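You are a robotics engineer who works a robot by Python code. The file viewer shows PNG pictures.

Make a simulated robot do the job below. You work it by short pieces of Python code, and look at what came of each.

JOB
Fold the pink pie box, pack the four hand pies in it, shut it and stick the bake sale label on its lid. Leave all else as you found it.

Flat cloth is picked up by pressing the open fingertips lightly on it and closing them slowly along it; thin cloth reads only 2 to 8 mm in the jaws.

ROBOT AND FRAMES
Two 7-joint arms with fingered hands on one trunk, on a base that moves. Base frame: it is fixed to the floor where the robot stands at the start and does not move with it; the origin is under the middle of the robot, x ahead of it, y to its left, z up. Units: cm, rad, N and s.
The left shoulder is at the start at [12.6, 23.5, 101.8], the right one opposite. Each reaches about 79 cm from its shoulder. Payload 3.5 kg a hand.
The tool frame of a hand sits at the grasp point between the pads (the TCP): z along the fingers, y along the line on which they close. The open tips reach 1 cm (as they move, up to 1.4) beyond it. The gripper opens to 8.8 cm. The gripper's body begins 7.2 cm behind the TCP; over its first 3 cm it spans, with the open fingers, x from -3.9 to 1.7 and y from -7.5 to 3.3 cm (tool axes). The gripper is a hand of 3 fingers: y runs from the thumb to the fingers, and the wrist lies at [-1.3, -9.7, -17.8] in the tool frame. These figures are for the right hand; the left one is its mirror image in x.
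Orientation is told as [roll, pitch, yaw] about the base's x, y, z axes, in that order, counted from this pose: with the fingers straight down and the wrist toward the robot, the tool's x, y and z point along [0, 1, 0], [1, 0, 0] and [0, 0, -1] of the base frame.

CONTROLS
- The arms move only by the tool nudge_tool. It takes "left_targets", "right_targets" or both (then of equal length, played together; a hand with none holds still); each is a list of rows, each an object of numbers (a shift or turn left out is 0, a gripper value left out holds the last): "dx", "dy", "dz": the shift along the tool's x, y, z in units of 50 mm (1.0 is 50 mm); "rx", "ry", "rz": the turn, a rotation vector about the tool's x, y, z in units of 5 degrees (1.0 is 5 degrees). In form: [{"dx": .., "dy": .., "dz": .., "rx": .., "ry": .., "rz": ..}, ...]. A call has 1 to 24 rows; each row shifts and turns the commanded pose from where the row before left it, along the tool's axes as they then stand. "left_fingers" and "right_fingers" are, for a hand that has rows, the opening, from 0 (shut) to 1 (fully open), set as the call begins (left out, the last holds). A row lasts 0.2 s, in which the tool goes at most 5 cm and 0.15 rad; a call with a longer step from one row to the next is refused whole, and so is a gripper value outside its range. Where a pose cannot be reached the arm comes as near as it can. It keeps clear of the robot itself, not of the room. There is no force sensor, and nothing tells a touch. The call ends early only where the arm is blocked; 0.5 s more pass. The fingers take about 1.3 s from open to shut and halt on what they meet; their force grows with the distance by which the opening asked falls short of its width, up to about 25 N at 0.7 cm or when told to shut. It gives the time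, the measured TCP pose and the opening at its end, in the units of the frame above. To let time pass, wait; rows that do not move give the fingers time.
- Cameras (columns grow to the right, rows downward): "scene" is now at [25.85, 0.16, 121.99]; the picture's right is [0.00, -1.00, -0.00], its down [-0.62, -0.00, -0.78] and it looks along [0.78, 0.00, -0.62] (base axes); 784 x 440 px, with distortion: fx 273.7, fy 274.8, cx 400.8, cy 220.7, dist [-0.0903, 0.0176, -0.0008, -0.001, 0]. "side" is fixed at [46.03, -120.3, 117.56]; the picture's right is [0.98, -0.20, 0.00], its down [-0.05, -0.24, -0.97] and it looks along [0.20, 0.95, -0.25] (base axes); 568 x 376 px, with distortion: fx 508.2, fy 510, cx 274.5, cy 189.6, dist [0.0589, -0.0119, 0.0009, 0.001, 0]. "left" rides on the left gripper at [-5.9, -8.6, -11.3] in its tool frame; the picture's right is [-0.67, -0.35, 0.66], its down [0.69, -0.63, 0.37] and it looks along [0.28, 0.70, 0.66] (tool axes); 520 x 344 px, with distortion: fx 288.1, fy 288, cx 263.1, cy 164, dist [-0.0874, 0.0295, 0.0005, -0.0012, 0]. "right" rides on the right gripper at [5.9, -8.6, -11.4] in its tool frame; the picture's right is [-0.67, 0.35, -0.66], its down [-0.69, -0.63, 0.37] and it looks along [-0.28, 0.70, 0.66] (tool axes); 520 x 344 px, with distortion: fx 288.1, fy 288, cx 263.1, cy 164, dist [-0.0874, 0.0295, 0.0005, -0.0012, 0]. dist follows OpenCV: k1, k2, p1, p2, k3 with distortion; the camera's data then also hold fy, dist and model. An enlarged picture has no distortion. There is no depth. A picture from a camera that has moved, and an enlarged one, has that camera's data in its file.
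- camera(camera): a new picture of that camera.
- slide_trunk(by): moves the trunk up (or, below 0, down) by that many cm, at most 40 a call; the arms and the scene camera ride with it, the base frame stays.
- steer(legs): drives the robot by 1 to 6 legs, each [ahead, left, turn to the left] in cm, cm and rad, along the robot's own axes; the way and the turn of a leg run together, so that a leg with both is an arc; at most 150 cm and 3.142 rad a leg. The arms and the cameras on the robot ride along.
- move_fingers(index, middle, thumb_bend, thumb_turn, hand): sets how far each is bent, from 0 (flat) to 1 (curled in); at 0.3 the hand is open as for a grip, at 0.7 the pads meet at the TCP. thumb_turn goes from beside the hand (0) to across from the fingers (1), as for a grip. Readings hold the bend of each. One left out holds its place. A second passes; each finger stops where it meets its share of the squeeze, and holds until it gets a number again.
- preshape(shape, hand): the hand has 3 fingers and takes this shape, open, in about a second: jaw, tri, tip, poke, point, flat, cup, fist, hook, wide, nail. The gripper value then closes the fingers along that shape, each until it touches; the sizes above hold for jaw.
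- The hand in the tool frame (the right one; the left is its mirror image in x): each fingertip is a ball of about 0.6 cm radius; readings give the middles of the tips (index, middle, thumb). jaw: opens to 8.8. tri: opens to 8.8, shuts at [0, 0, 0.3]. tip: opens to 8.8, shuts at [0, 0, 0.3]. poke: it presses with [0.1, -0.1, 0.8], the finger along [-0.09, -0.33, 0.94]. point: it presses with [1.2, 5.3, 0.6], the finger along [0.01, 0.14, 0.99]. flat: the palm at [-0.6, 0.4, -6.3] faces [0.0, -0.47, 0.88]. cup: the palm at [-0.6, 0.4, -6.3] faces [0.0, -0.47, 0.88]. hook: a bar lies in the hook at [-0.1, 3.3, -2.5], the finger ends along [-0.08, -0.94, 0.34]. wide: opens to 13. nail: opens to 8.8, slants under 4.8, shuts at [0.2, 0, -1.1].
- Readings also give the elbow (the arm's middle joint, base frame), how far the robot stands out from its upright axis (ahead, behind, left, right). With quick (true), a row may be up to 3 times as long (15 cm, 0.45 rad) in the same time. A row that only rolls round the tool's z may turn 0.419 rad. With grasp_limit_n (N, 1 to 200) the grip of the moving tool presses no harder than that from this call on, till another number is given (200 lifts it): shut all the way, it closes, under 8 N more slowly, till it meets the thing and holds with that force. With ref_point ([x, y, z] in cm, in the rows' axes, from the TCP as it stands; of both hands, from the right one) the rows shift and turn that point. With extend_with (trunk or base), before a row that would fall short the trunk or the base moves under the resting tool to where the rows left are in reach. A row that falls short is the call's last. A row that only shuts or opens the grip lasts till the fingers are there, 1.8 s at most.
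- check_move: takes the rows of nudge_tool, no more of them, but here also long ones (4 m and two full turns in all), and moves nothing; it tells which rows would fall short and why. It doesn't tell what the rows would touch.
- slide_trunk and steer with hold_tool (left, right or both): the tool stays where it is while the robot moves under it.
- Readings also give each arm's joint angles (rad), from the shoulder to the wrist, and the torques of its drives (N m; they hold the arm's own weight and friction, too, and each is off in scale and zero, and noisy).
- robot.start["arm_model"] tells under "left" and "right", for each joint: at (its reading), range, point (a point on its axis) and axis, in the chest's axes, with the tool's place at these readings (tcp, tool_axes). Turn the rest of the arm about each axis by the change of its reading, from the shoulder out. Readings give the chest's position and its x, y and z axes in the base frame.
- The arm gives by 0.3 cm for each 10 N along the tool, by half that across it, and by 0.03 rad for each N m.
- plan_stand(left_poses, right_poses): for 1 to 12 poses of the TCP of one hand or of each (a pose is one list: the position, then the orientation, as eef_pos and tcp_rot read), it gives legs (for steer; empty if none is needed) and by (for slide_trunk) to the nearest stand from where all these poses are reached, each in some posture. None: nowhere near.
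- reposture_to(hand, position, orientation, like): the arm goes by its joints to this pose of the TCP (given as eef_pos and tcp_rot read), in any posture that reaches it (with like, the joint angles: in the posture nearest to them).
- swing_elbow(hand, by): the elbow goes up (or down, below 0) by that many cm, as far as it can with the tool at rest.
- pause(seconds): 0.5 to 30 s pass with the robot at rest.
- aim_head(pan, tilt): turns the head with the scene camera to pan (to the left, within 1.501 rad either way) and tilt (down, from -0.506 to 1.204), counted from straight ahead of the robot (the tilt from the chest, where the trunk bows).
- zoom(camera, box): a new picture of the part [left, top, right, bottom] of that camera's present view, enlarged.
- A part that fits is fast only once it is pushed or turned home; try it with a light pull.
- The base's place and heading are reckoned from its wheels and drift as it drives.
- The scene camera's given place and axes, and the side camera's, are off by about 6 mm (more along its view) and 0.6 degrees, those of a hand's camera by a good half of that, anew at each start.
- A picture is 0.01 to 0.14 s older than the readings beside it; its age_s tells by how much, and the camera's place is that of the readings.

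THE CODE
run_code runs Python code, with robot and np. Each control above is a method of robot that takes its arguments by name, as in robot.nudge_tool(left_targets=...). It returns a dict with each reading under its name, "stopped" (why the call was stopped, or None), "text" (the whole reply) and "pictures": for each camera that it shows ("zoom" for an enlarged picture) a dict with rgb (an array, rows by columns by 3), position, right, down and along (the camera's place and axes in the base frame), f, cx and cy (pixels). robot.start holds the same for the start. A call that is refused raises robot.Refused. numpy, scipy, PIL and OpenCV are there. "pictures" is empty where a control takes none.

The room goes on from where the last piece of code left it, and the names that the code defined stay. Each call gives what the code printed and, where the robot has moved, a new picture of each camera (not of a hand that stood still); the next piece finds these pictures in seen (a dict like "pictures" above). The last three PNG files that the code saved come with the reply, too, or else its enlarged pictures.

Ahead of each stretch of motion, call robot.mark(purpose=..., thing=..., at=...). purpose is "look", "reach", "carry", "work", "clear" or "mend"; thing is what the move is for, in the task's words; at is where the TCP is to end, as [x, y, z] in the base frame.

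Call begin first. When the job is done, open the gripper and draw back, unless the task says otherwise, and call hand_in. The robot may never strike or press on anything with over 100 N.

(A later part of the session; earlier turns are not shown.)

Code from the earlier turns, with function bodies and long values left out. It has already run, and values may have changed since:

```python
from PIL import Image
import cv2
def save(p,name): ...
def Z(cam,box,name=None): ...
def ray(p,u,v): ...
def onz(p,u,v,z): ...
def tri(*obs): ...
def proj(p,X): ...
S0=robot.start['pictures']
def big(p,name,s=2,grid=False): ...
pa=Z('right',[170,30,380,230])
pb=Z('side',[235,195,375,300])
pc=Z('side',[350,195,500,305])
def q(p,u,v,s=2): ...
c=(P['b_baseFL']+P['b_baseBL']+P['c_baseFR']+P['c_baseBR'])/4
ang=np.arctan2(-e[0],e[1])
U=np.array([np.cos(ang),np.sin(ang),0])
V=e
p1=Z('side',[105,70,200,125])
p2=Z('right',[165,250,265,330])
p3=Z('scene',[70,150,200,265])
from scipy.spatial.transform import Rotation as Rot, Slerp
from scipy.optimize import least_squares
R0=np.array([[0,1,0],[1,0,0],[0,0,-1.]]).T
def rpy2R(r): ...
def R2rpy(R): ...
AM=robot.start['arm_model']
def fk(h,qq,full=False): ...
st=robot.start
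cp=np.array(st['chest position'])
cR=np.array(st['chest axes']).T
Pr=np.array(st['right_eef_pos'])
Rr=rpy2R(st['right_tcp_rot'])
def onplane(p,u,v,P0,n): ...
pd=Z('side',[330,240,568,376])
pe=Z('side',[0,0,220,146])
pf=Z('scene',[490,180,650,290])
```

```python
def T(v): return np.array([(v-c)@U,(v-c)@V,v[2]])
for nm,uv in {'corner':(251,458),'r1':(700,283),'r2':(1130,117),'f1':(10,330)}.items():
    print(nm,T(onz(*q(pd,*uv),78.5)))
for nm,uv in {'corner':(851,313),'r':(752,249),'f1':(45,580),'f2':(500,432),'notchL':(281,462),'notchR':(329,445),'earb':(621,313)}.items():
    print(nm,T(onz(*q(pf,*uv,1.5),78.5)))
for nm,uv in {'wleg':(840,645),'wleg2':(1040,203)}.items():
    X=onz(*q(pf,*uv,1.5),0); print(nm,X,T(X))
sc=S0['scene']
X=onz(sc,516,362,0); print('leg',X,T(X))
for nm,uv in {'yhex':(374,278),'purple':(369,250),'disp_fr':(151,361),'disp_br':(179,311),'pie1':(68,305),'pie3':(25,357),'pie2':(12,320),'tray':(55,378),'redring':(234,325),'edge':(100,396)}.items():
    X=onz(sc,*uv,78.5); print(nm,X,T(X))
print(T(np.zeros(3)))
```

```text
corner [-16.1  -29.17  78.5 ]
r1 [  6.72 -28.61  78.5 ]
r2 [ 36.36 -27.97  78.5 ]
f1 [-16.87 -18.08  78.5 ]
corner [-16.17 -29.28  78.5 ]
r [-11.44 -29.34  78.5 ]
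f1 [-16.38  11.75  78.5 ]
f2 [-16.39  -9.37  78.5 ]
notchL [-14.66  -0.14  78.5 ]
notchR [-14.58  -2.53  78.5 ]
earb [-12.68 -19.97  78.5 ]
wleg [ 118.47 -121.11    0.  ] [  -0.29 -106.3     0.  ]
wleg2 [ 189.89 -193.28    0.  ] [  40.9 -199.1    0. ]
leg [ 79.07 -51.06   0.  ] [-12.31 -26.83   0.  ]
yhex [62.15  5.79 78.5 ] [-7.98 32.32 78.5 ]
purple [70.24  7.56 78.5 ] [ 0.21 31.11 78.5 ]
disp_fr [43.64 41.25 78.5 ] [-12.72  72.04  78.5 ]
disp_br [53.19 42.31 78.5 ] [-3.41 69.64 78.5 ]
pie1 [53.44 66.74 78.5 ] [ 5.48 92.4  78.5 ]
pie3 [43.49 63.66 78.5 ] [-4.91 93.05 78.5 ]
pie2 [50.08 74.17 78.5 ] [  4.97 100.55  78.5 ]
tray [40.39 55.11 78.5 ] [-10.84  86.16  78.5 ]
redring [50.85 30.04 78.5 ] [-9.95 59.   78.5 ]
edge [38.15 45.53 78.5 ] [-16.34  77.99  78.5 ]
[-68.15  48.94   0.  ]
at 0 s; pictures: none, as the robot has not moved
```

```python
def ik(h,P,R,q0,wpost=0.02):
    m=AM[h]; lo=np.array(m['range'])[:,0]+0.03; hi=np.array(m['range'])[:,1]-0.03
    q0=np.clip(q0,lo+1e-3,hi-1e-3)
    def f(x):
        p,r=fk(h,x); return np.r_[p-P,20*Rot.from_matrix(r@R.T).as_rotvec(),wpost*(x-q0)]
    s=least_squares(f,q0,bounds=(lo,hi),max_nfev=60)
    return s.x,np.linalg.norm(s.fun[:3]),np.linalg.norm(s.fun[3:6])/20
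def Rd(roll=0,pitch=0,yaw=0): return rpy2R(np.radians([roll,pitch,yaw]))
tipF=np.array([0,8.9,-1.6])
def tp(p,R,off): return np.array(p,float)-R@np.array(off)
tests=[('left','hold0',[11.5,17,0],Rd(0,0,-90),[0,0,0]),('left','hold1',[0,3,0],Rd(0,0,-90),[0,0,0]),
('right','dust45',[22,-16,-1],Rd(0,0,45),tipF),('right','dust70',[22,-16,-1],Rd(0,-10,70),tipF),('right','back60',[14,-8,8],Rd(0,-10,90),tipF),
('right','front',[-13,-5,-1],Rd(0,-10,60),tipF),('right','side',[-5,-17,-1],Rd(0,0,0),tipF),('right','side2',[-3,-8,12],Rd(0,0,0),tipF),('right','pinch',[0,-11,3],Rd(0,0,90),[0,0,0]),('right','N',[-3,-8,3],Rd(0,0,0),[0,0,0])]
for su in (-52,-57,-62):
  for zc in (110,120):
    print('stand',su,zc)
    for h,nm,p,R,off in tests:
        P_=tp(np.array(p)+[-11.5-su,-1,78.5],R,off)-[0,0,zc]
        best=None
        for q0 in ([0.5,0.6,-0.3,1.5,0,1.5,0],[0.5,0.6,0.3,1.5,2,-1.5,1.5],[1.2,0.8,-0.8,1.8,-2,1.9,-2],AM[h]['at']):
            x,e1,e2=ik(h,P_,R,np.array(q0,float))
            if best is None or e1+20*e2<best[1]+20*best[2]-0.01: best=(x,e1,e2)
        print('  ',nm,best[0],round(best[1],2),round(best[2],3))
```

```text
stand -52 110
   hold0 [ 1.12  0.87 -1.32  1.3  -1.38  1.12  1.64] 0.0 0.0
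   hold1 [ 0.79  0.62 -0.94  1.79 -2.2   1.31  2.27] 0.0 0.0
   dust45 [ 1.45  0.96 -2.04  1.39 -0.78  0.27  2.35] 0.0 0.0
   dust70 [ 1.05  0.77 -1.33  0.74 -0.95  1.1   1.29] 0.0 0.0
   back60 [ 1.17  0.9  -1.31  1.17 -1.11  1.22  1.39] 0.0 0.0
   front [ 0.03  1.14 -0.92  2.48  0.64 -0.77  0.44] 0.0 0.0
   side [-0.63 -0.37 -0.28  2.48  0.18 -1.55  0.17] 1.77 0.023
   side2 [-0.   -0.37 -0.68  2.48  0.47 -2.83  1.3 ] 2.05 0.086
   pinch [ 0.8   0.95 -0.93  1.92 -1.91  1.24  2.15] 0.0 0.0
   N [ 0.02 -0.2  -0.44  2.28  0.33 -2.16  0.94] 0.0 0.0
stand -52 120
   hold0 [ 1.03  0.69 -1.42  1.02 -1.23  1.01  1.42] 0.0 0.0
   hold1 [ 0.73  0.55 -1.1   1.56 -2.13  1.05  2.18] 0.0 0.0
   dust45 [ 1.12  0.8  -1.81  1.1  -0.83  0.3   2.17] 0.0 0.0
   dust70 [ 0.95  0.44 -1.17  0.2  -1.02  1.2   0.96] 1.19 0.054
   back60 [ 1.06  0.73 -1.37  0.91 -1.04  1.19  1.17] 0.0 0.0
   front [ 0.03  1.01 -1.08  2.15  0.43 -0.5   0.33] 0.0 0.0
   side [-0.6   0.04 -0.34  2.24  0.14 -1.22  0.48] 0.0 0.0
   side2 [-0.43 -0.23 -0.66  2.46  0.01 -1.86  0.71] 0.0 0.0
   pinch [ 0.64  0.82 -0.97  1.72 -1.99  1.14  2.  ] 0.0 0.0
   N [-0.21 -0.27 -0.38  2.07  0.03 -1.56  0.59] 0.0 0.0
stand -57 110
   hold0 [ 1.23  0.71 -1.42  0.94 -1.22  1.22  1.41] 0.0 0.0
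   hold1 [ 0.94  0.6  -1.03  1.57 -2.    1.22  2.16] 0.0 0.0
   dust45 [ 1.2   0.86 -1.57  1.08 -1.23  0.62  2.35] 0.0 0.0
   dust70 [ 1.13  0.49 -1.23  0.19 -1.07  1.31  1.07] 1.22 0.058
   back60 [ 1.26  0.69 -1.39  0.72 -1.07  1.43  1.15] 0.0 0.0
   front [ 0.46  1.22 -1.25  2.38  0.54 -0.62  0.7 ] 0.0 0.0
   side [-0.29  0.1  -0.33  2.45  0.44 -1.84  0.81] 0.0 0.0
   side2 [ 2.65  0.12 -2.53  2.48 -2.83  0.7  -0.02] 0.16 0.007
   pinch [ 0.98  0.93 -1.1   1.7  -1.71  1.15  2.03] 0.0 0.0
   N [ 0.21 -0.11 -0.36  2.12  0.47 -2.16  1.05] 0.0 0.0
stand -57 120
   hold0 [ 1.12  0.43 -1.5   0.45 -1.08  1.26  1.08] 0.0 0.0
   hold1 [ 0.88  0.51 -1.19  1.33 -1.87  0.98  2.03] 0.0 0.0
   dust45 [ 1.05  0.6  -1.56  0.67 -0.93  0.6   1.94] 0.0 0.0
   dust70 [ 0.99  0.43 -1.25  0.2  -0.91  1.06  1.02] 3.62 0.155
   back60 [ 1.16  0.39 -1.44  0.2  -1.02  1.53  0.82] 0.44 0.022
   front [ 0.23  1.01 -1.16  2.05  0.53 -0.46  0.36] 0.0 0.0
   side [-0.44 -0.04 -0.26  2.15  0.2  -1.3   0.45] 0.0 0.0
   side2 [-0.17 -0.16 -0.54  2.34  0.21 -2.01  0.89] 0.0 0.0
   pinch [ 0.8   0.77 -1.07  1.5  -1.81  1.1   1.87] 0.0 0.0
   N [ 0.03 -0.11 -0.37  1.92  0.18 -1.65  0.81] 0.0 0.0
stand -62 110
   hold0 [ 1.29  0.35 -1.38  0.2  -1.27  1.55  1.  ] 0.4 0.02
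   hold1 [ 1.2   0.6  -1.35  1.31 -1.53  0.99  2.02] 0.0 0.0
   dust45 [ 1.23  0.6  -1.54  0.56 -1.03  0.84  1.97] 0.0 0.0
   dust70 [ 1.15  0.47 -1.19  0.2  -1.07  1.17  1.14] 3.73 0.17
   back60 [ 1.33  0.43 -1.38  0.2  -1.13  1.63  0.92] 1.4 0.07
   front [ 0.05  0.82 -0.56  2.22 -2.53  1.06  2.6 ] 0.0 0.0
   side [-0.06  0.27 -0.36  2.31  0.58 -1.9   1.04] 0.0 0.0
   side2 [ 0.23 -0.37 -0.32  2.32  0.49 -2.55  1.03] 0.0 0.0
   pinch [ 1.11  0.85 -1.21  1.44 -1.55  1.15  1.85] 0.0 0.0
   N [ 0.32 -0.2  -0.22  1.94  0.38 -2.03  0.88] 0.0 0.0
stand -62 120
   hold0 [ 1.15  0.3  -1.4   0.2  -1.15  1.28  0.99] 2.14 0.101
   hold1 [ 1.1   0.44 -1.46  1.03 -1.36  0.86  1.79] 0.0 0.0
   dust45 [ 1.07  0.36 -1.41  0.2  -0.97  0.77  1.69] 1.73 0.066
   dust70 [ 1.01  0.4  -1.09  0.19 -1.06  0.95  1.08] 6.31 0.253
   back60 [ 1.18  0.38 -1.33  0.2  -1.08  1.4   0.89] 2.82 0.137
   front [ 0.53  1.01 -1.4   1.93  0.43 -0.34  0.61] 0.0 0.0
   side [-0.25  0.01 -0.24  2.03  0.25 -1.37  0.55] 0.0 0.0
   side2 [ 0.03 -0.12 -0.44  2.2   0.33 -2.04  0.97] 0.0 0.0
   pinch [ 1.02  0.72 -1.32  1.23 -1.45  1.    1.69] 0.0 0.0
   N [ 0.19 -0.1  -0.3   1.75  0.22 -1.61  0.81] 0.0 0.0
at 0 s; pictures: none, as the robot has not moved
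```

```python
def leg_to(cur,goal):
    x,y,th=cur; dx,dy=goal[0]-x,goal[1]-y; dth=goal[2]-th
    a=np.cos(th)*dx+np.sin(th)*dy; b=-np.sin(th)*dx+np.cos(th)*dy
    if abs(dth)<1e-4: return [float(a),float(b),0.0]
    Vm=np.array([[np.sin(dth),-(1-np.cos(dth))],[1-np.cos(dth),np.sin(dth)]])/dth
    ab=np.linalg.solve(Vm,[a,b]); return [float(ab[0]),float(ab[1]),float(dth)]
g=c-53*U-13*V
robot.mark(purpose='reach',thing='pink pie box',at=[float(g[0]+27),float(g[1]+45),120])
r=robot.slide_trunk(by=13); print(r['text'])
leg=leg_to(r['robot x, y, heading'],(g[0],g[1],ang)); print(g,leg)
r=robot.steer(legs=[leg]); print(r['text'])
LAST=r
```

```text
time: 2.2
left_eef_pos: [47.43, 29.89, 117.78]
left_tcp_rot: [-0.002, 0.004, 0.001]
left_width: 8.77
left_shape: jaw
left_bend: [0.3, 0.3, 0.3, 0.97]
left_fingertips: [[-0.57, 4.93, 0.19], [0.93, 4.97, 0.3], [0.09, -4.96, 0.17]]
left_joint angles: [1.456, 1.573, -0.745, 1.998, 2.07, -1.796, 1.388]
left_joint torques: [8.93, 5.04, 5.7, -1.89, -0.17, -0.02, 0.14]
left_elbow: [18.8, 49.7, 125.1]
right_eef_pos: [40.41, -4.28, 118.57]
right_tcp_rot: [-0.003, 0.005, 0.0]
right_width: 8.75
right_shape: jaw
right_bend: [0.3, 0.3, 0.3, 0.97]
right_fingertips: [[0.51, 4.9, 0.29], [-0.87, 4.99, 0.24], [0.0, -4.97, 0.14]]
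right_joint angles: [2.339, 0.99, -1.47, 2.087, -2.039, 1.738, -2.068]
right_joint torques: [6.79, 2.23, 4.15, -3.47, -0.2, -0.09, -0.09]
right_elbow: [26.76, -34.09, 138.27]
trunk travel left (down, up): [-23.8, 21.6]
robot x, y, heading: [0.07, 0.1, 0.004]
stands out: [53.9, 23.0, 56.9, 39.9]
chest position: [1.04, 0.05, 116.28]
chest axes: [[0.992, -0.0001, -0.1266], [0.0, 1.0, -0.001], [0.1266, 0.001, 0.992]]
head pan, tilt: [0.005, 0.351]
[ 36.12 -52.55  78.95] [25.993669552915524, -58.64816863094128, 0.35835025953468896]
time: 6.4
left_eef_pos: [69.53, -8.22, 117.99]
left_tcp_rot: [-0.001, -0.001, 0.36]
left_width: 8.77
left_shape: jaw
left_bend: [0.3, 0.3, 0.3, 0.97]
left_fingertips: [[-0.57, 4.93, 0.19], [0.93, 4.97, 0.3], [0.09, -4.96, 0.17]]
left_joint angles: [1.459, 1.574, -0.745, 1.998, 2.072, -1.799, 1.389]
left_joint torques: [8.18, 5.05, 5.26, -1.93, -0.24, 0.07, 0.09]
left_elbow: [35.96, 0.55, 125.26]
right_eef_pos: [75.02, -42.85, 118.79]
right_tcp_rot: [-0.002, 0.003, 0.358]
right_width: 8.75
right_shape: jaw
right_bend: [0.3, 0.3, 0.3, 0.97]
right_fingertips: [[0.51, 4.9, 0.29], [-0.87, 4.99, 0.24], [0.0, -4.97, 0.14]]
right_joint angles: [2.342, 0.99, -1.468, 2.087, -2.039, 1.74, -2.068]
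right_joint torques: [6.63, 1.35, 4.07, -3.41, -0.25, -0.24, -0.02]
right_elbow: [72.99, -75.24, 138.51]
trunk travel left (down, up): [-23.9, 21.6]
robot x, y, heading: [35.68, -52.98, 0.361]
stands out: [53.8, 25.2, 56.9, 39.9]
chest position: [36.69, -52.56, 116.24]
chest axes: [[0.9289, 0.3482, -0.1264], [-0.3511, 0.9364, -0.0006], [0.1181, 0.045, 0.992]]
head pan, tilt: [0.005, 0.351]
at 6 s; pictures: scene, right, left, side
```

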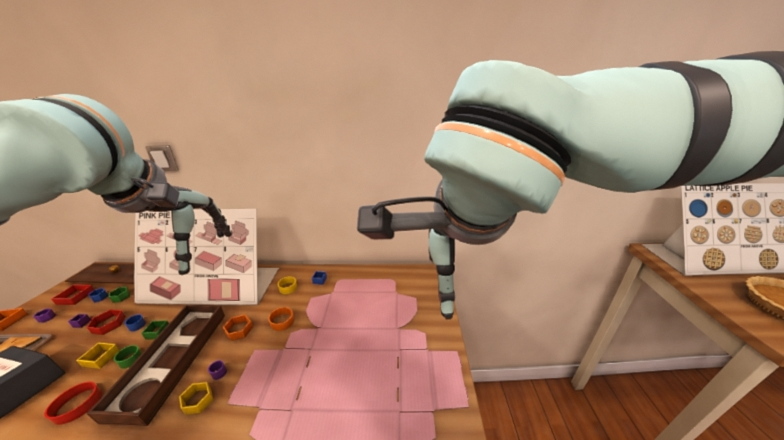

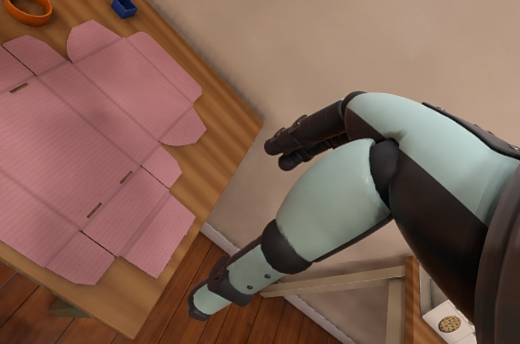

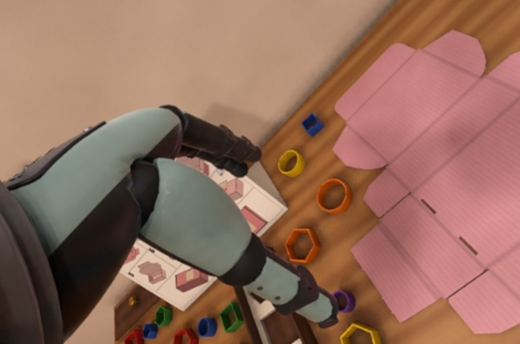

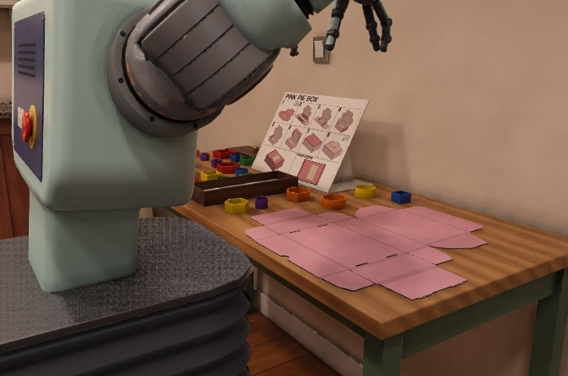

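```python
robot.mark(purpose='look',thing='pink pie box',at=LAST['right_eef_pos'])
r=robot.aim_head(pan=0.0,tilt=0.85); LAST=r; print(r['pictures'].keys(), r['head pan, tilt'])
s1=robot.camera(camera='scene')['pictures']['scene']
za=Z('scene',[220,110,500,330]); big(za,'a.png',1.5)
zb=Z('left',[320,20,520,344]); big(zb,'b.png',2.5)
zc_=Z('right',[0,10,230,344]); big(zc_,'c.png',2.5)
```

```text
dict_keys([]) [-0.002, 0.848]
at 8 s; pictures: scene, side, a.png, b.png, c.png
```

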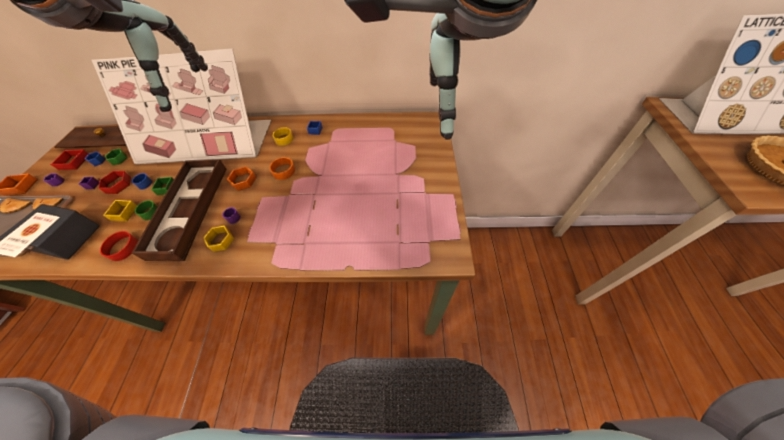

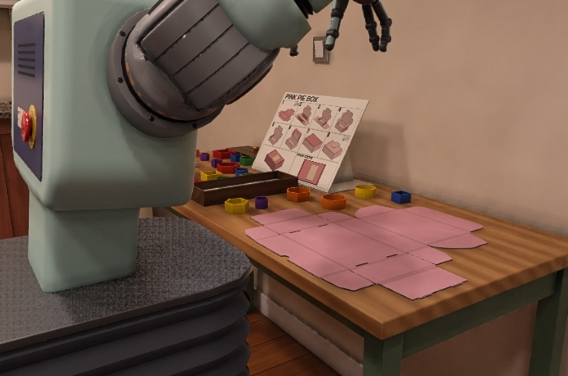

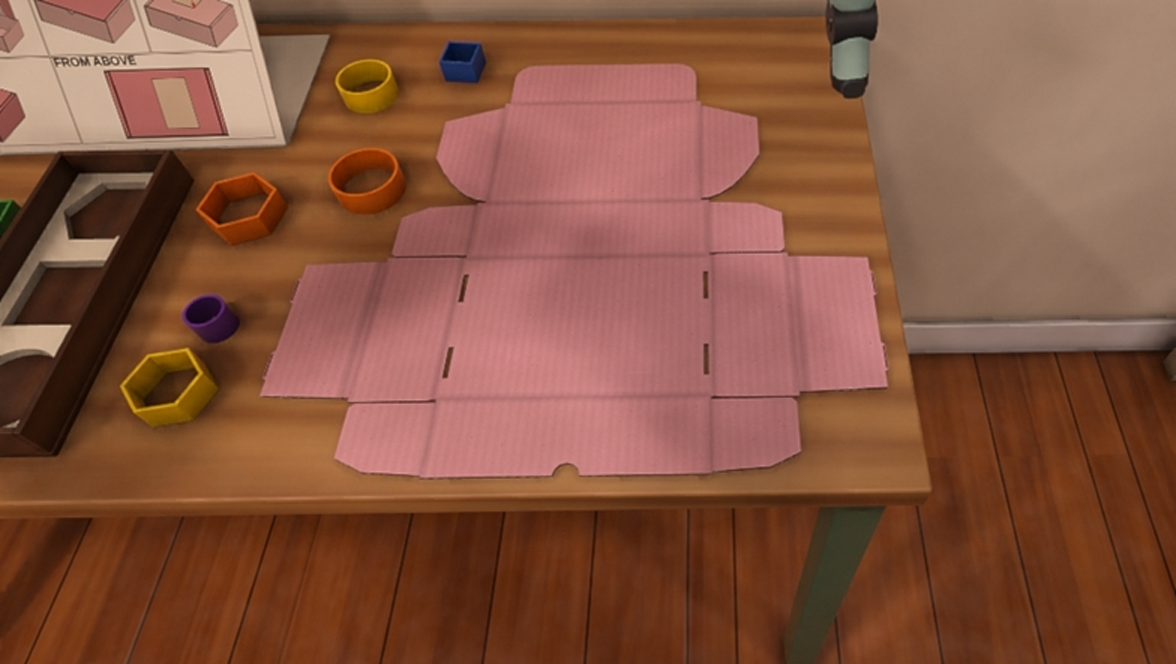

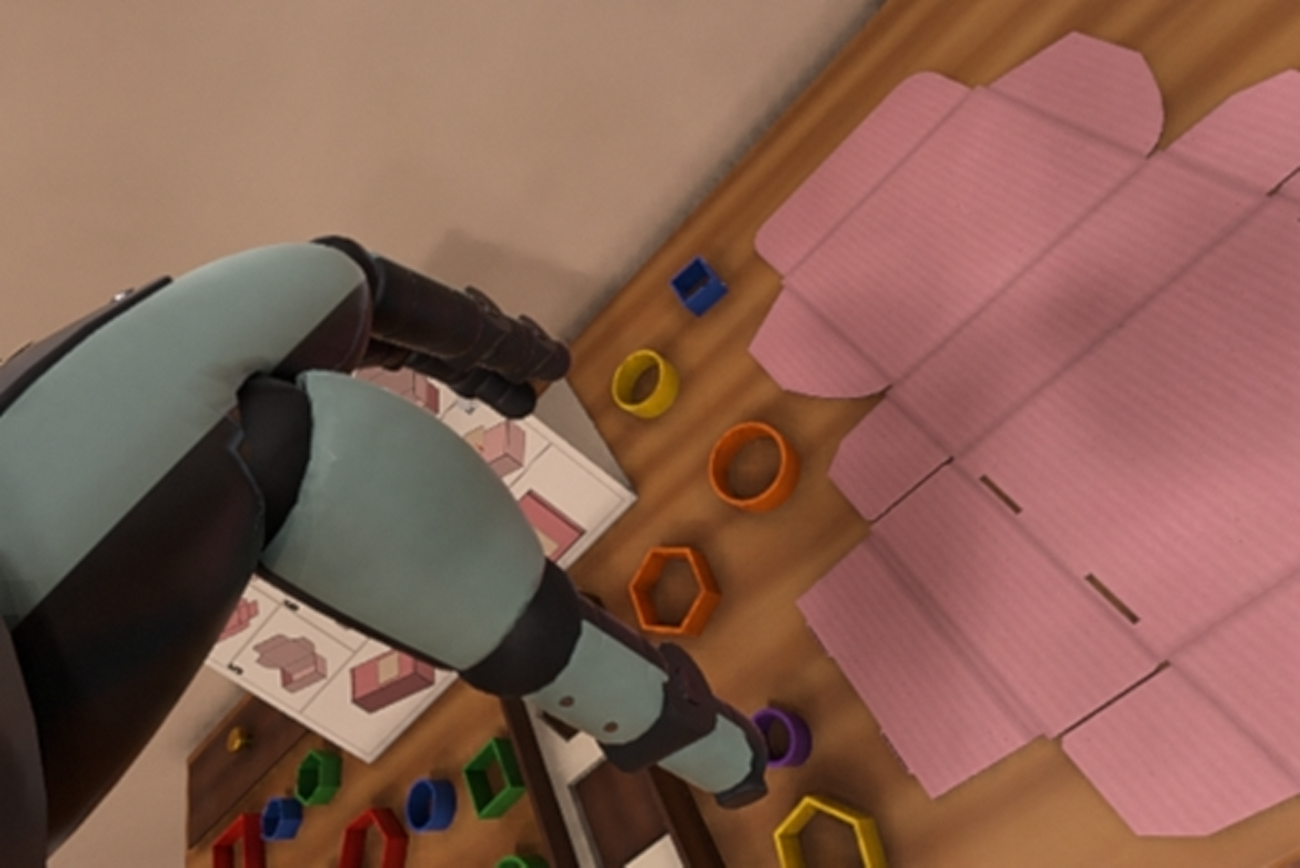

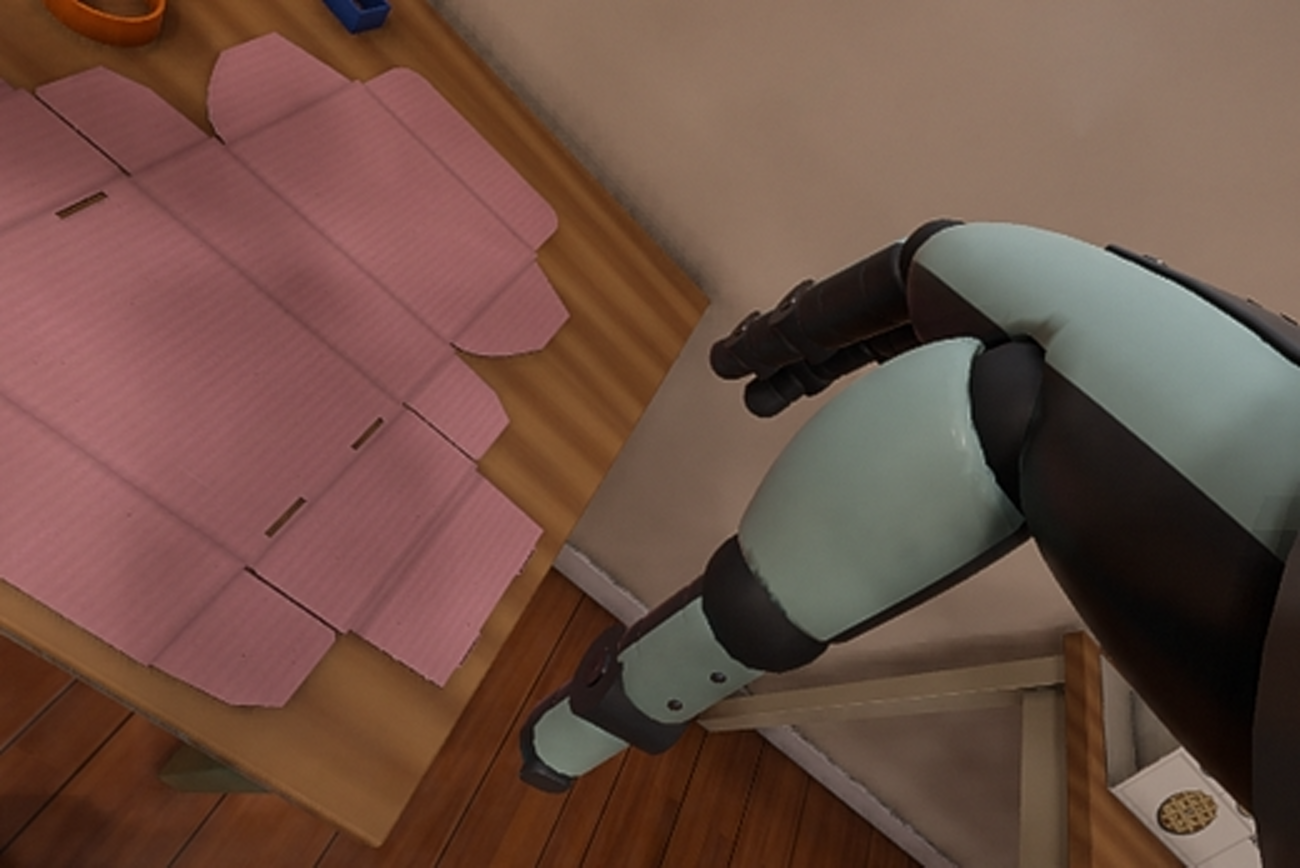

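```python
ze=Z('scene',[400,85,500,145]); 
zf=Z('scene',[130,40,240,120]);
zg=Z('side',[280,0,400,70])
def tips(r,h): return np.array(r[h+'_eef_pos'])+np.array(r[h+'_fingertips'])@rpy2R(r[h+'_tcp_rot']).T
def draw(p,pts=None,segs=None,s=1.5,name='a.png',col=(0,255,0)):
    im=cv2.resize(p['rgb'],None,fx=s,fy=s,interpolation=cv2.INTER_CUBIC).copy()
    def px(X): return (proj(p,X)+0.5)*s-0.5
    if pts is not None:
        for u,v in px(pts):
            if abs(u)<5000 and abs(v)<5000: cv2.drawMarker(im,(int(round(u)),int(round(v))),col,cv2.MARKER_CROSS,9,1)
    if segs is not None:
        for sg in segs:
            sg=np.array(sg)
            if (((sg-p['position'])@p['along'])<1).any(): continue
            w=px(sg)
            if np.abs(w).max()<8000: cv2.polylines(im,[np.round(w*16).astype(np.int32)],False,col,1,cv2.LINE_AA,4)
    Image.fromarray(im).save(name)
tt=np.vstack([tips(LAST,'left'),tips(LAST,'right')])
for p,n in ((ze,'a.png'),(zf,'b.png'),(zg,'c.png')):
    draw(p,tt,name=n); print((proj(p,tt)+.5)*1.5-.5)
print((proj(zb,tips(LAST,'left'))+.5)*2.5-.5,(proj(zc_,tips(LAST,'right'))+.5)*2.5-.5)
```

```text
[[-2280.06  -286.8 ]
 [-2391.2   -278.93]
 [-2766.06   160.76]
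 [  396.54   -44.11]
 [  521.1    -53.21]
 [  528.24   515.34]]
[[ 654.15  226.15]
 [ 579.59  231.43]
 [ 328.1   526.41]
 [2449.82  388.96]
 [2533.38  382.86]
 [2538.18  764.29]]
[[ 111.15  431.72]
 [  85.04  435.46]
 [-174.2   431.09]
 [ 691.97  396.9 ]
 [ 738.39  393.83]
 [ 361.17  384.94]]
[[549.74 372.38]
 [514.45 412.42]
 [720.21 774.04]] [[739.42 383.63]
 [775.2  416.14]
 [578.47 760.2 ]]
at 8 s; pictures: a.png, b.png, c.png
```

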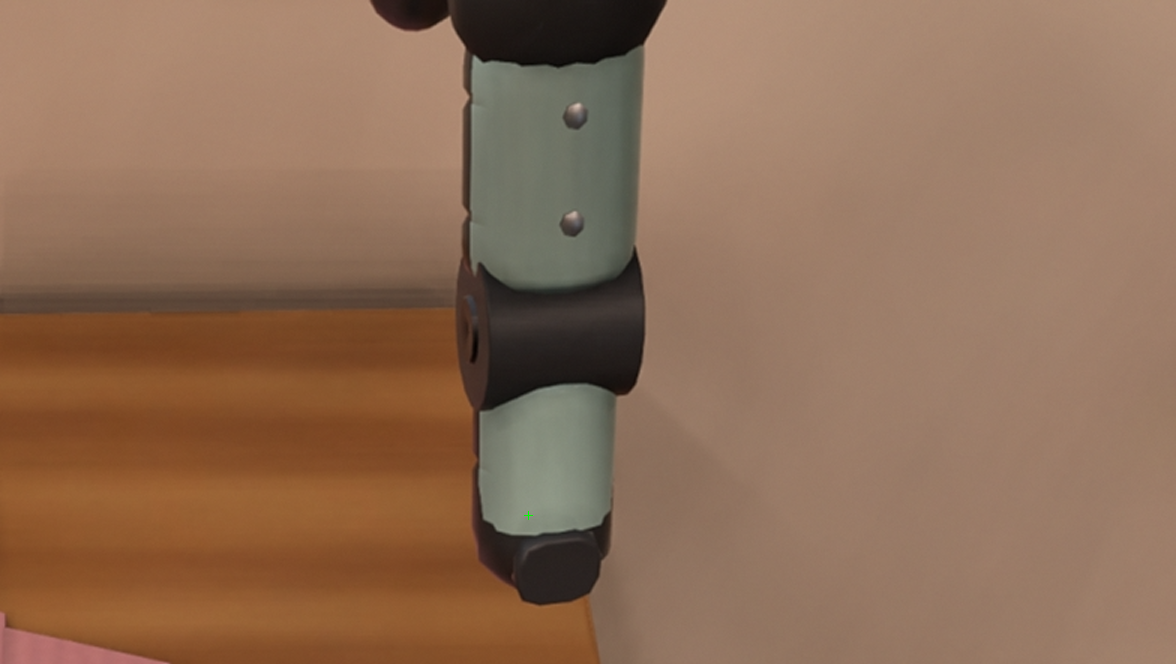

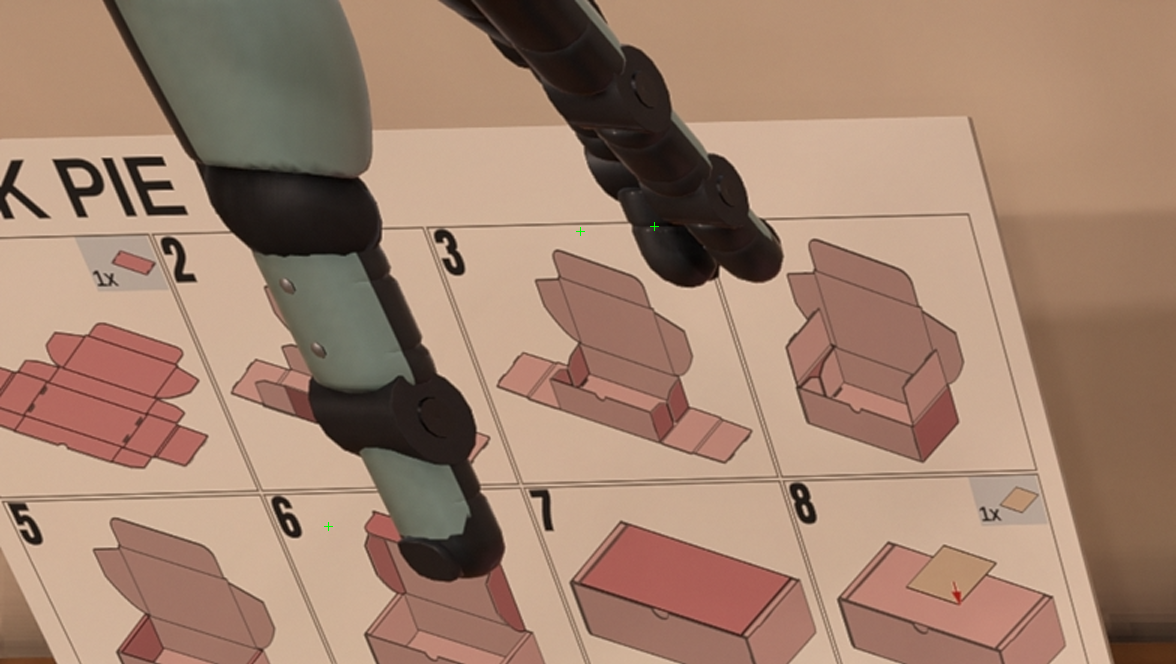

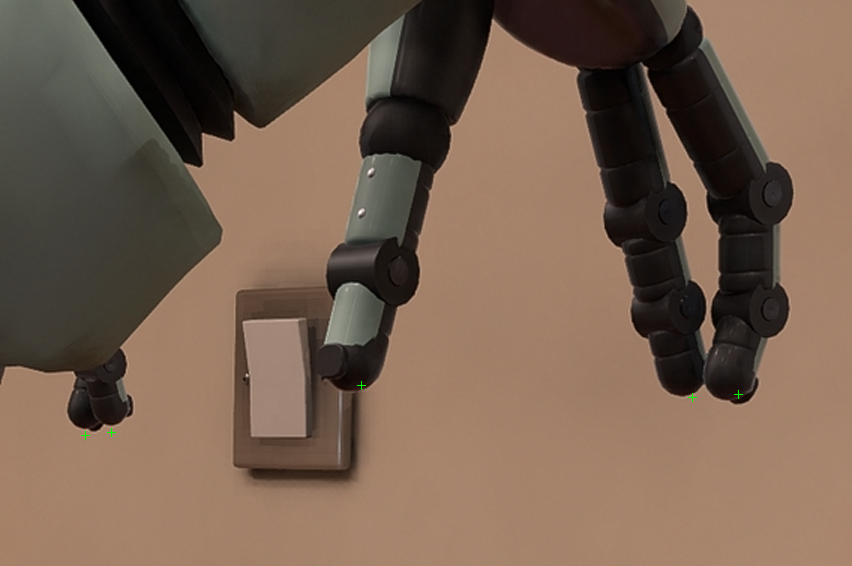

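```python
CAL={k:np.zeros(6) for k in ('scene','left','right','side')}
ODO=np.zeros(3)  # world -> present odometry frame, about the point PIV
PIV=np.array([70.,-35,0])
def odoT(X,o,inv=False,vec=False):
    Rz=Rot.from_rotvec([0,0,o[2]]).as_matrix(); X=np.array(X,float)
    if vec: return X@Rz.T
    return (X-PIV)@Rz.T+PIV+[o[0],o[1],0]
def fix(p,cam,cal=None,odo=None,toodo=None):
    cal=CAL[cam] if cal is None else cal
    A=np.array([p['right'],p['down'],p['along']],float).T
    u_,s_,vt=np.linalg.svd(A); A=u_@vt
    pos=np.array(p['position'])+A@cal[:3]; A=A@Rot.from_rotvec(cal[3:]).as_matrix()
    if toodo is None: toodo=(cam=='side')
    if toodo:
        o=ODO if odo is None else odo
        pos=odoT(pos,o); A=odoT(A.T,o,vec=True).T
    pp=dict(p); pp.update(position=pos,right=A[:,0],down=A[:,1],along=A[:,2]); return pp
shape0=dict(a=7.9,b=11.8,s=11.3,s1=2.5,s2=5.6,ai=7.1,bi=26.8,e1=13.0,ev=18.8,d1=27.0,dv=17.1,lh=15.0,lv=11.1)
def mpt(nm,S):
    k,sd=nm[:-1],nm[-1]; sg=1 if sd=='L' else -1
    u,v={'bF':(-S['a'],S['b']),'bB':(S['a'],S['b']),'sF2':(-S['s2'],S['s']),'sF1':(-S['s1'],S['s']),'sB1':(S['s1'],S['s']),'sB2':(S['s2'],S['s']),
     'iF':(-S['ai'],S['bi']),'iB':(S['ai'],S['bi']),'eF':(-S['e1'],S['ev']),'eB':(S['e1'],S['ev']),'d':(S['d1'],S['dv']),'lh':(S['lh'],S['lv'])}[k]
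    return np.array([u,sg*v,0])
OBS=[(za,'scene',1.5,False,{'bFL':(436,400),'bFR':(712,397),'bBL':(471,256),'bBR':(709,254),'sF2L':(445,378),'sF1L':(451,347),'sB1L':(461,302),'sB2L':(466,274),'sF2R':(706,375),'sF1R':(706,344),'sB1R':(706,298),'sB2R':(705,271),'iFL':(261,396),'iBL':(306,265),'iFR':(887,386),'iBR':(868,257),'eFL':(335,456),'eFR':(801,451),'eBL':(402,216),'eBR':(782,212),'dL':(445,121),'dR':(757,117),'lhL':(486,202),'lhR':(703,199)}),
(zb,'left',2.5,False,{'bFL':(1167,663),'bBL':(951,459),'bBR':(1270,193),'sF2L':(1137,621),'sF1L':(1088,576),'sB1L':(1019,512),'sB2L':(982,477),'iFL':(934,798),'iBL':(797,602),'eFL':(1139,834),'eBL':(828,473),'dL':(749,350),'dR':(1075,31),'lhL':(890,388),'lhR':(1150,155)}),
(zc_,'right',2.5,False,{'bFR':(246,568),'bBR':(404,403),'bBL':(130,175),'sF2R':(267,535),'sF1R':(304,499),'sB1R':(354,448),'sB2R':(382,419),'sB1L':(58,215),'sB2L':(105,194),'iFR':(444,686),'iBR':(543,531),'eFR':(283,707),'eBR':(509,421),'eBL':(103,67),'dL':(274,32),'dR':(569,315),'lhR':(454,346),'lhL':(219,139)}),
(pb,'side',2,True,{'iFL':(170,158),'iBL':(498,93),'bFL':(389,283),'bBL':(778,196),'lhL':(950,166),'sF2L':(455,273),'sF1L':(537,256),'sB1L':(657,228),'sB2L':(733,211),'eFL':(136,250),'eFR':(920,684),'bFR':(886,537),'sF2R':(933,508),'sF1R':(1025,485),'eBL':(759,120),'dL':(1077,71)}),
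(pc,'side',2,True,{'bBR':(448,396),'lhR':(590,342),'dR':(995,324),'eBR':(755,435),'iBR':(856,579),'iFR':(485,713),'sB1R':(306,426),'sB2R':(387,405)}),
(pa,'right',2,True,{'iFL':(223,355),'iBL':(276,168),'bFL':(449,484),'bBL':(470,285),'lhL':(486,216),'sF2L':(460,456),'sB2L':(472,313),'eFL':(333,514),'eBL':(395,175),'dL':(436,64)})]
tl,tr=tips(LAST,'left'),tips(LAST,'right'); tl0,tr0=tips(st,'left'),tips(st,'right')
TOB=[(ze,'scene',1.5,False,False,tr[2],(543,524)),(zf,'scene',1.5,False,False,tl[0],(748,248)),(zf,'scene',1.5,False,False,tl[1],(680,250)),(zf,'scene',1.5,False,False,tl[2],(458,537)),
(zg,'side',1.5,True,False,tr[0],(680,369)),(zg,'side',1.5,True,False,tr[1],(731,372)),(zg,'side',1.5,True,False,tr[2],(355,361)),(zg,'side',1.5,True,False,tl[0],(111,408)),(zg,'side',1.5,True,False,tl[1],(86,410)),
(zb,'left',2.5,False,False,tl[0],(549,360)),(zb,'left',2.5,False,False,tl[1],(514,397)),(zc_,'right',2.5,False,False,tr[0],(731,360)),(zc_,'right',2.5,False,False,tr[1],(765,397)),
(p1,'side',2,True,True,tr0[2],(145,538)),(p1,'side',2,True,True,tr0[1],(699,543)),(p1,'side',2,True,True,tl0[0],(1001,406)),(p1,'side',2,True,True,tl0[2],(580,410)),
(p3,'scene',1.5,True,True,tl0[0],(858,252)),(p3,'scene',1.5,True,True,tl0[2],(440,548))]
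cams=['scene','left','right','side']; keys=list(shape0)
def rayres(pp,uv,s,X):
    o,d=ray(pp,(uv[0]+.5)/s-.5,(uv[1]+.5)/s-.5); w=X-o; return w-d*(w@d)
def unpack(x): return {k:x[6*i:6*i+6] for i,k in enumerate(cams)},x[24:27],x[27:31],dict(zip(keys,x[31:]))
def res(x):
    cal,odo,bp,S=unpack(x); Rb=Rot.from_rotvec([0,0,bp[3]]).as_matrix(); out=[]
    for p,cam,s,w,ob in OBS:
        pp=fix(p,cam,cal[cam],odo,w)
        for k,uv in ob.items(): out.append(rayres(pp,uv,s,bp[:3]+Rb@mpt(k,S))/0.08)
    for p,cam,s,w,wt,X,uv in TOB:
        out.append(rayres(fix(p,cam,cal[cam],odo,w),uv,s,odoT(X,odo) if wt else X)/0.12)
    for k in cams:
        m=1 if k in('scene','side') else 0.6
        out.append(cal[k]/(m*np.array([.45,.45,1.,.008,.008,.008])))
    out.append(odo/[1,1,.015])
    return np.concatenate(out)
x0=np.r_[np.zeros(27),c,ang,[shape0[k] for k in keys]]
sol=least_squares(res,x0,x_scale='jac')
cal,odo,bp,SH=unpack(sol.x); np.set_printoptions(precision=3)
print(cal,odo,bp,{k:round(v,2) for k,v in SH.items()},np.sqrt(np.mean(sol.fun**2)))
print(np.sqrt(np.diag(np.linalg.inv(sol.jac.T@sol.jac)))[24:31])
n=sum(len(o[4]) for o in OBS); print((sol.fun[3*n:3*n+3*len(TOB)]*0.12).reshape(-1,3).round(2))
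CAL.update(cal); ODO=odo.copy()
```

```text
{'scene': array([-0.105,  0.306, -1.413, -0.003, -0.01 , -0.004]), 'left': array([ 0.103,  0.215, -0.125, -0.005, -0.003,  0.002]), 'right': array([0.193, 0.516, 0.211, 0.001, 0.001, 0.004]), 'side': array([ 0.093,  0.074, -0.374, -0.006,  0.001,  0.001])} [-0.114 -0.087  0.003] [ 80.926 -22.425  78.348   0.379] {'a': np.float64(7.85), 'b': np.float64(11.58), 's': np.float64(11.18), 's1': np.float64(2.47), 's2': np.float64(5.64), 'ai': np.float64(7.03), 'bi': np.float64(26.49), 'e1': np.float64(12.94), 'ev': np.float64(18.69), 'd1': np.float64(26.78), 'dv': np.float64(16.88), 'lh': np.float64(14.91), 'lv': np.float64(10.99)} 0.6115462613431162
[0.118 0.123 0.002 0.063 0.083 0.108 0.002]
[[ 0.01 -0.04  0.01]
 [ 0.02 -0.03 -0.04]
 [-0.05  0.   -0.07]
 [-0.07  0.02 -0.03]
 [ 0.1  -0.04 -0.09]
 [-0.01  0.    0.05]
 [-0.02  0.   -0.  ]
 [-0.04  0.01  0.01]
 [-0.07  0.02 -0.04]
 [-0.01  0.02  0.01]
 [-0.08  0.05 -0.03]
 [-0.03 -0.1  -0.03]
 [ 0.04 -0.05  0.05]
 [-0.08 -0.    0.04]
 [ 0.04  0.01  0.11]
 [ 0.1  -0.   -0.01]
 [ 0.03  0.    0.03]
 [ 0.03 -0.04 -0.02]
 [ 0.01  0.01  0.02]]
at 8 s; pictures: none, as the robot has not moved
```

```python
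def Zc(cam,box): 
    p=fix(Z(cam,[float(b) for b in box]),cam); p['cam']=cam; return p
def Cam(cam):
    p=fix(robot.camera(camera=cam)['pictures'][cam],cam); p['cam']=cam; return p
BP=bp.copy()   # blank pose: x,y,z(top),heading
def Rz(a): return Rot.from_rotvec([0,0,a]).as_matrix()
def W(p,B=None):
    B=BP if B is None else B
    return B[:3]+np.array(p,float)@Rz(B[3]).T
def Bx(X,B=None):
    B=BP if B is None else B
    return (np.array(X,float)-B[:3])@Rz(B[3])
def look(cam,pts,m=8,full=None):
    full=Cam(cam) if full is None else full
    w=proj(full,pts); H,Wd=full['rgb'].shape[:2]
    b=[max(0,w[:,0].min()-m),max(0,w[:,1].min()-m),min(Wd,w[:,0].max()+m),min(H,w[:,1].max()+m)]
    return Zc(cam,b)
def rect(p,ur,vr,z=0,ppc=40,name='a.png',grid=1,B=None):
    us=np.arange(ur[1],ur[0],-1/ppc); vs=np.arange(vr[1],vr[0],-1/ppc)
    VV,UU=np.meshgrid(vs,us); X=W(np.stack([UU.ravel(),VV.ravel(),np.full(UU.size,z)],1),B)
    Xc=X-p['position']; cc=np.stack([Xc@p['right'],Xc@p['down'],Xc@p['along']],1)
    mx=(cc[:,0]/cc[:,2]*p['f']+p['cx']).reshape(UU.shape).astype(np.float32); my=(cc[:,1]/cc[:,2]*p['f']+p['cy']).reshape(UU.shape).astype(np.float32)
    im=cv2.remap(p['rgb'],mx,my,cv2.INTER_CUBIC).copy()
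    if grid:
        for u in np.arange(np.ceil(ur[0]),ur[1],grid):
            y=int(round((ur[1]-u)*ppc)); cv2.putText(im,'%d'%u,(2,y+4),0,0.4,(255,255,0),1)
            for v in np.arange(np.ceil(vr[0]),vr[1],grid):
                x=int(round((vr[1]-v)*ppc)); cv2.circle(im,(x,y),1,(0,255,0) if (u%5 or v%5) else (0,0,255),-1)
        for v in np.arange(np.ceil(vr[0]),vr[1],grid): cv2.putText(im,'%d'%v,(int((vr[1]-v)*ppc)-8,12),0,0.4,(255,255,0),1)
    Image.fromarray(im).save(name); return im
def corners(ur,vr,zr=(0,0)): return W([[u,v,z] for u in ur for v in vr for z in zr])
p=look('scene',corners((-18,10),(-31,2))); rect(p,(-18,10),(-31,2),name='a.png',ppc=36)
p=look('scene',corners((6,38),(-31,2))); rect(p,(6,38),(-31,2),name='b.png',ppc=34)
# pedestal
sc=Cam('scene'); sd=Cam('side')
for z in (80,82,84,86,88,90): print(z,Bx(onz(sc,400,358,z)),Bx(onz(sc,440,358,z)),Bx(onz(sc,485,368,z)),Bx(onz(sd,251,266,z)))
```

```text
80 [-33.716 -11.438   1.652] [-33.867 -18.995   1.652] [-35.889 -27.295   1.652] [-24.392  -3.353   1.652]
82 [-33.957 -11.45    3.652] [-34.103 -18.738   3.652] [-36.053 -26.743   3.652] [-26.749  -7.358   3.652]
84 [-34.198 -11.461   5.652] [-34.338 -18.48    5.652] [-36.217 -26.191   5.652] [-29.105 -11.363   5.652]
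86 [-34.439 -11.473   7.652] [-34.574 -18.223   7.652] [-36.381 -25.638   7.652] [-31.461 -15.368   7.652]
88 [-34.681 -11.484   9.652] [-34.81  -17.966   9.652] [-36.545 -25.086   9.652] [-33.817 -19.372   9.652]
90 [-34.922 -11.496  11.652] [-35.046 -17.709  11.652] [-36.709 -24.534  11.652] [-36.174 -23.377  11.652]
at 8 s; pictures: a.png, b.png
```

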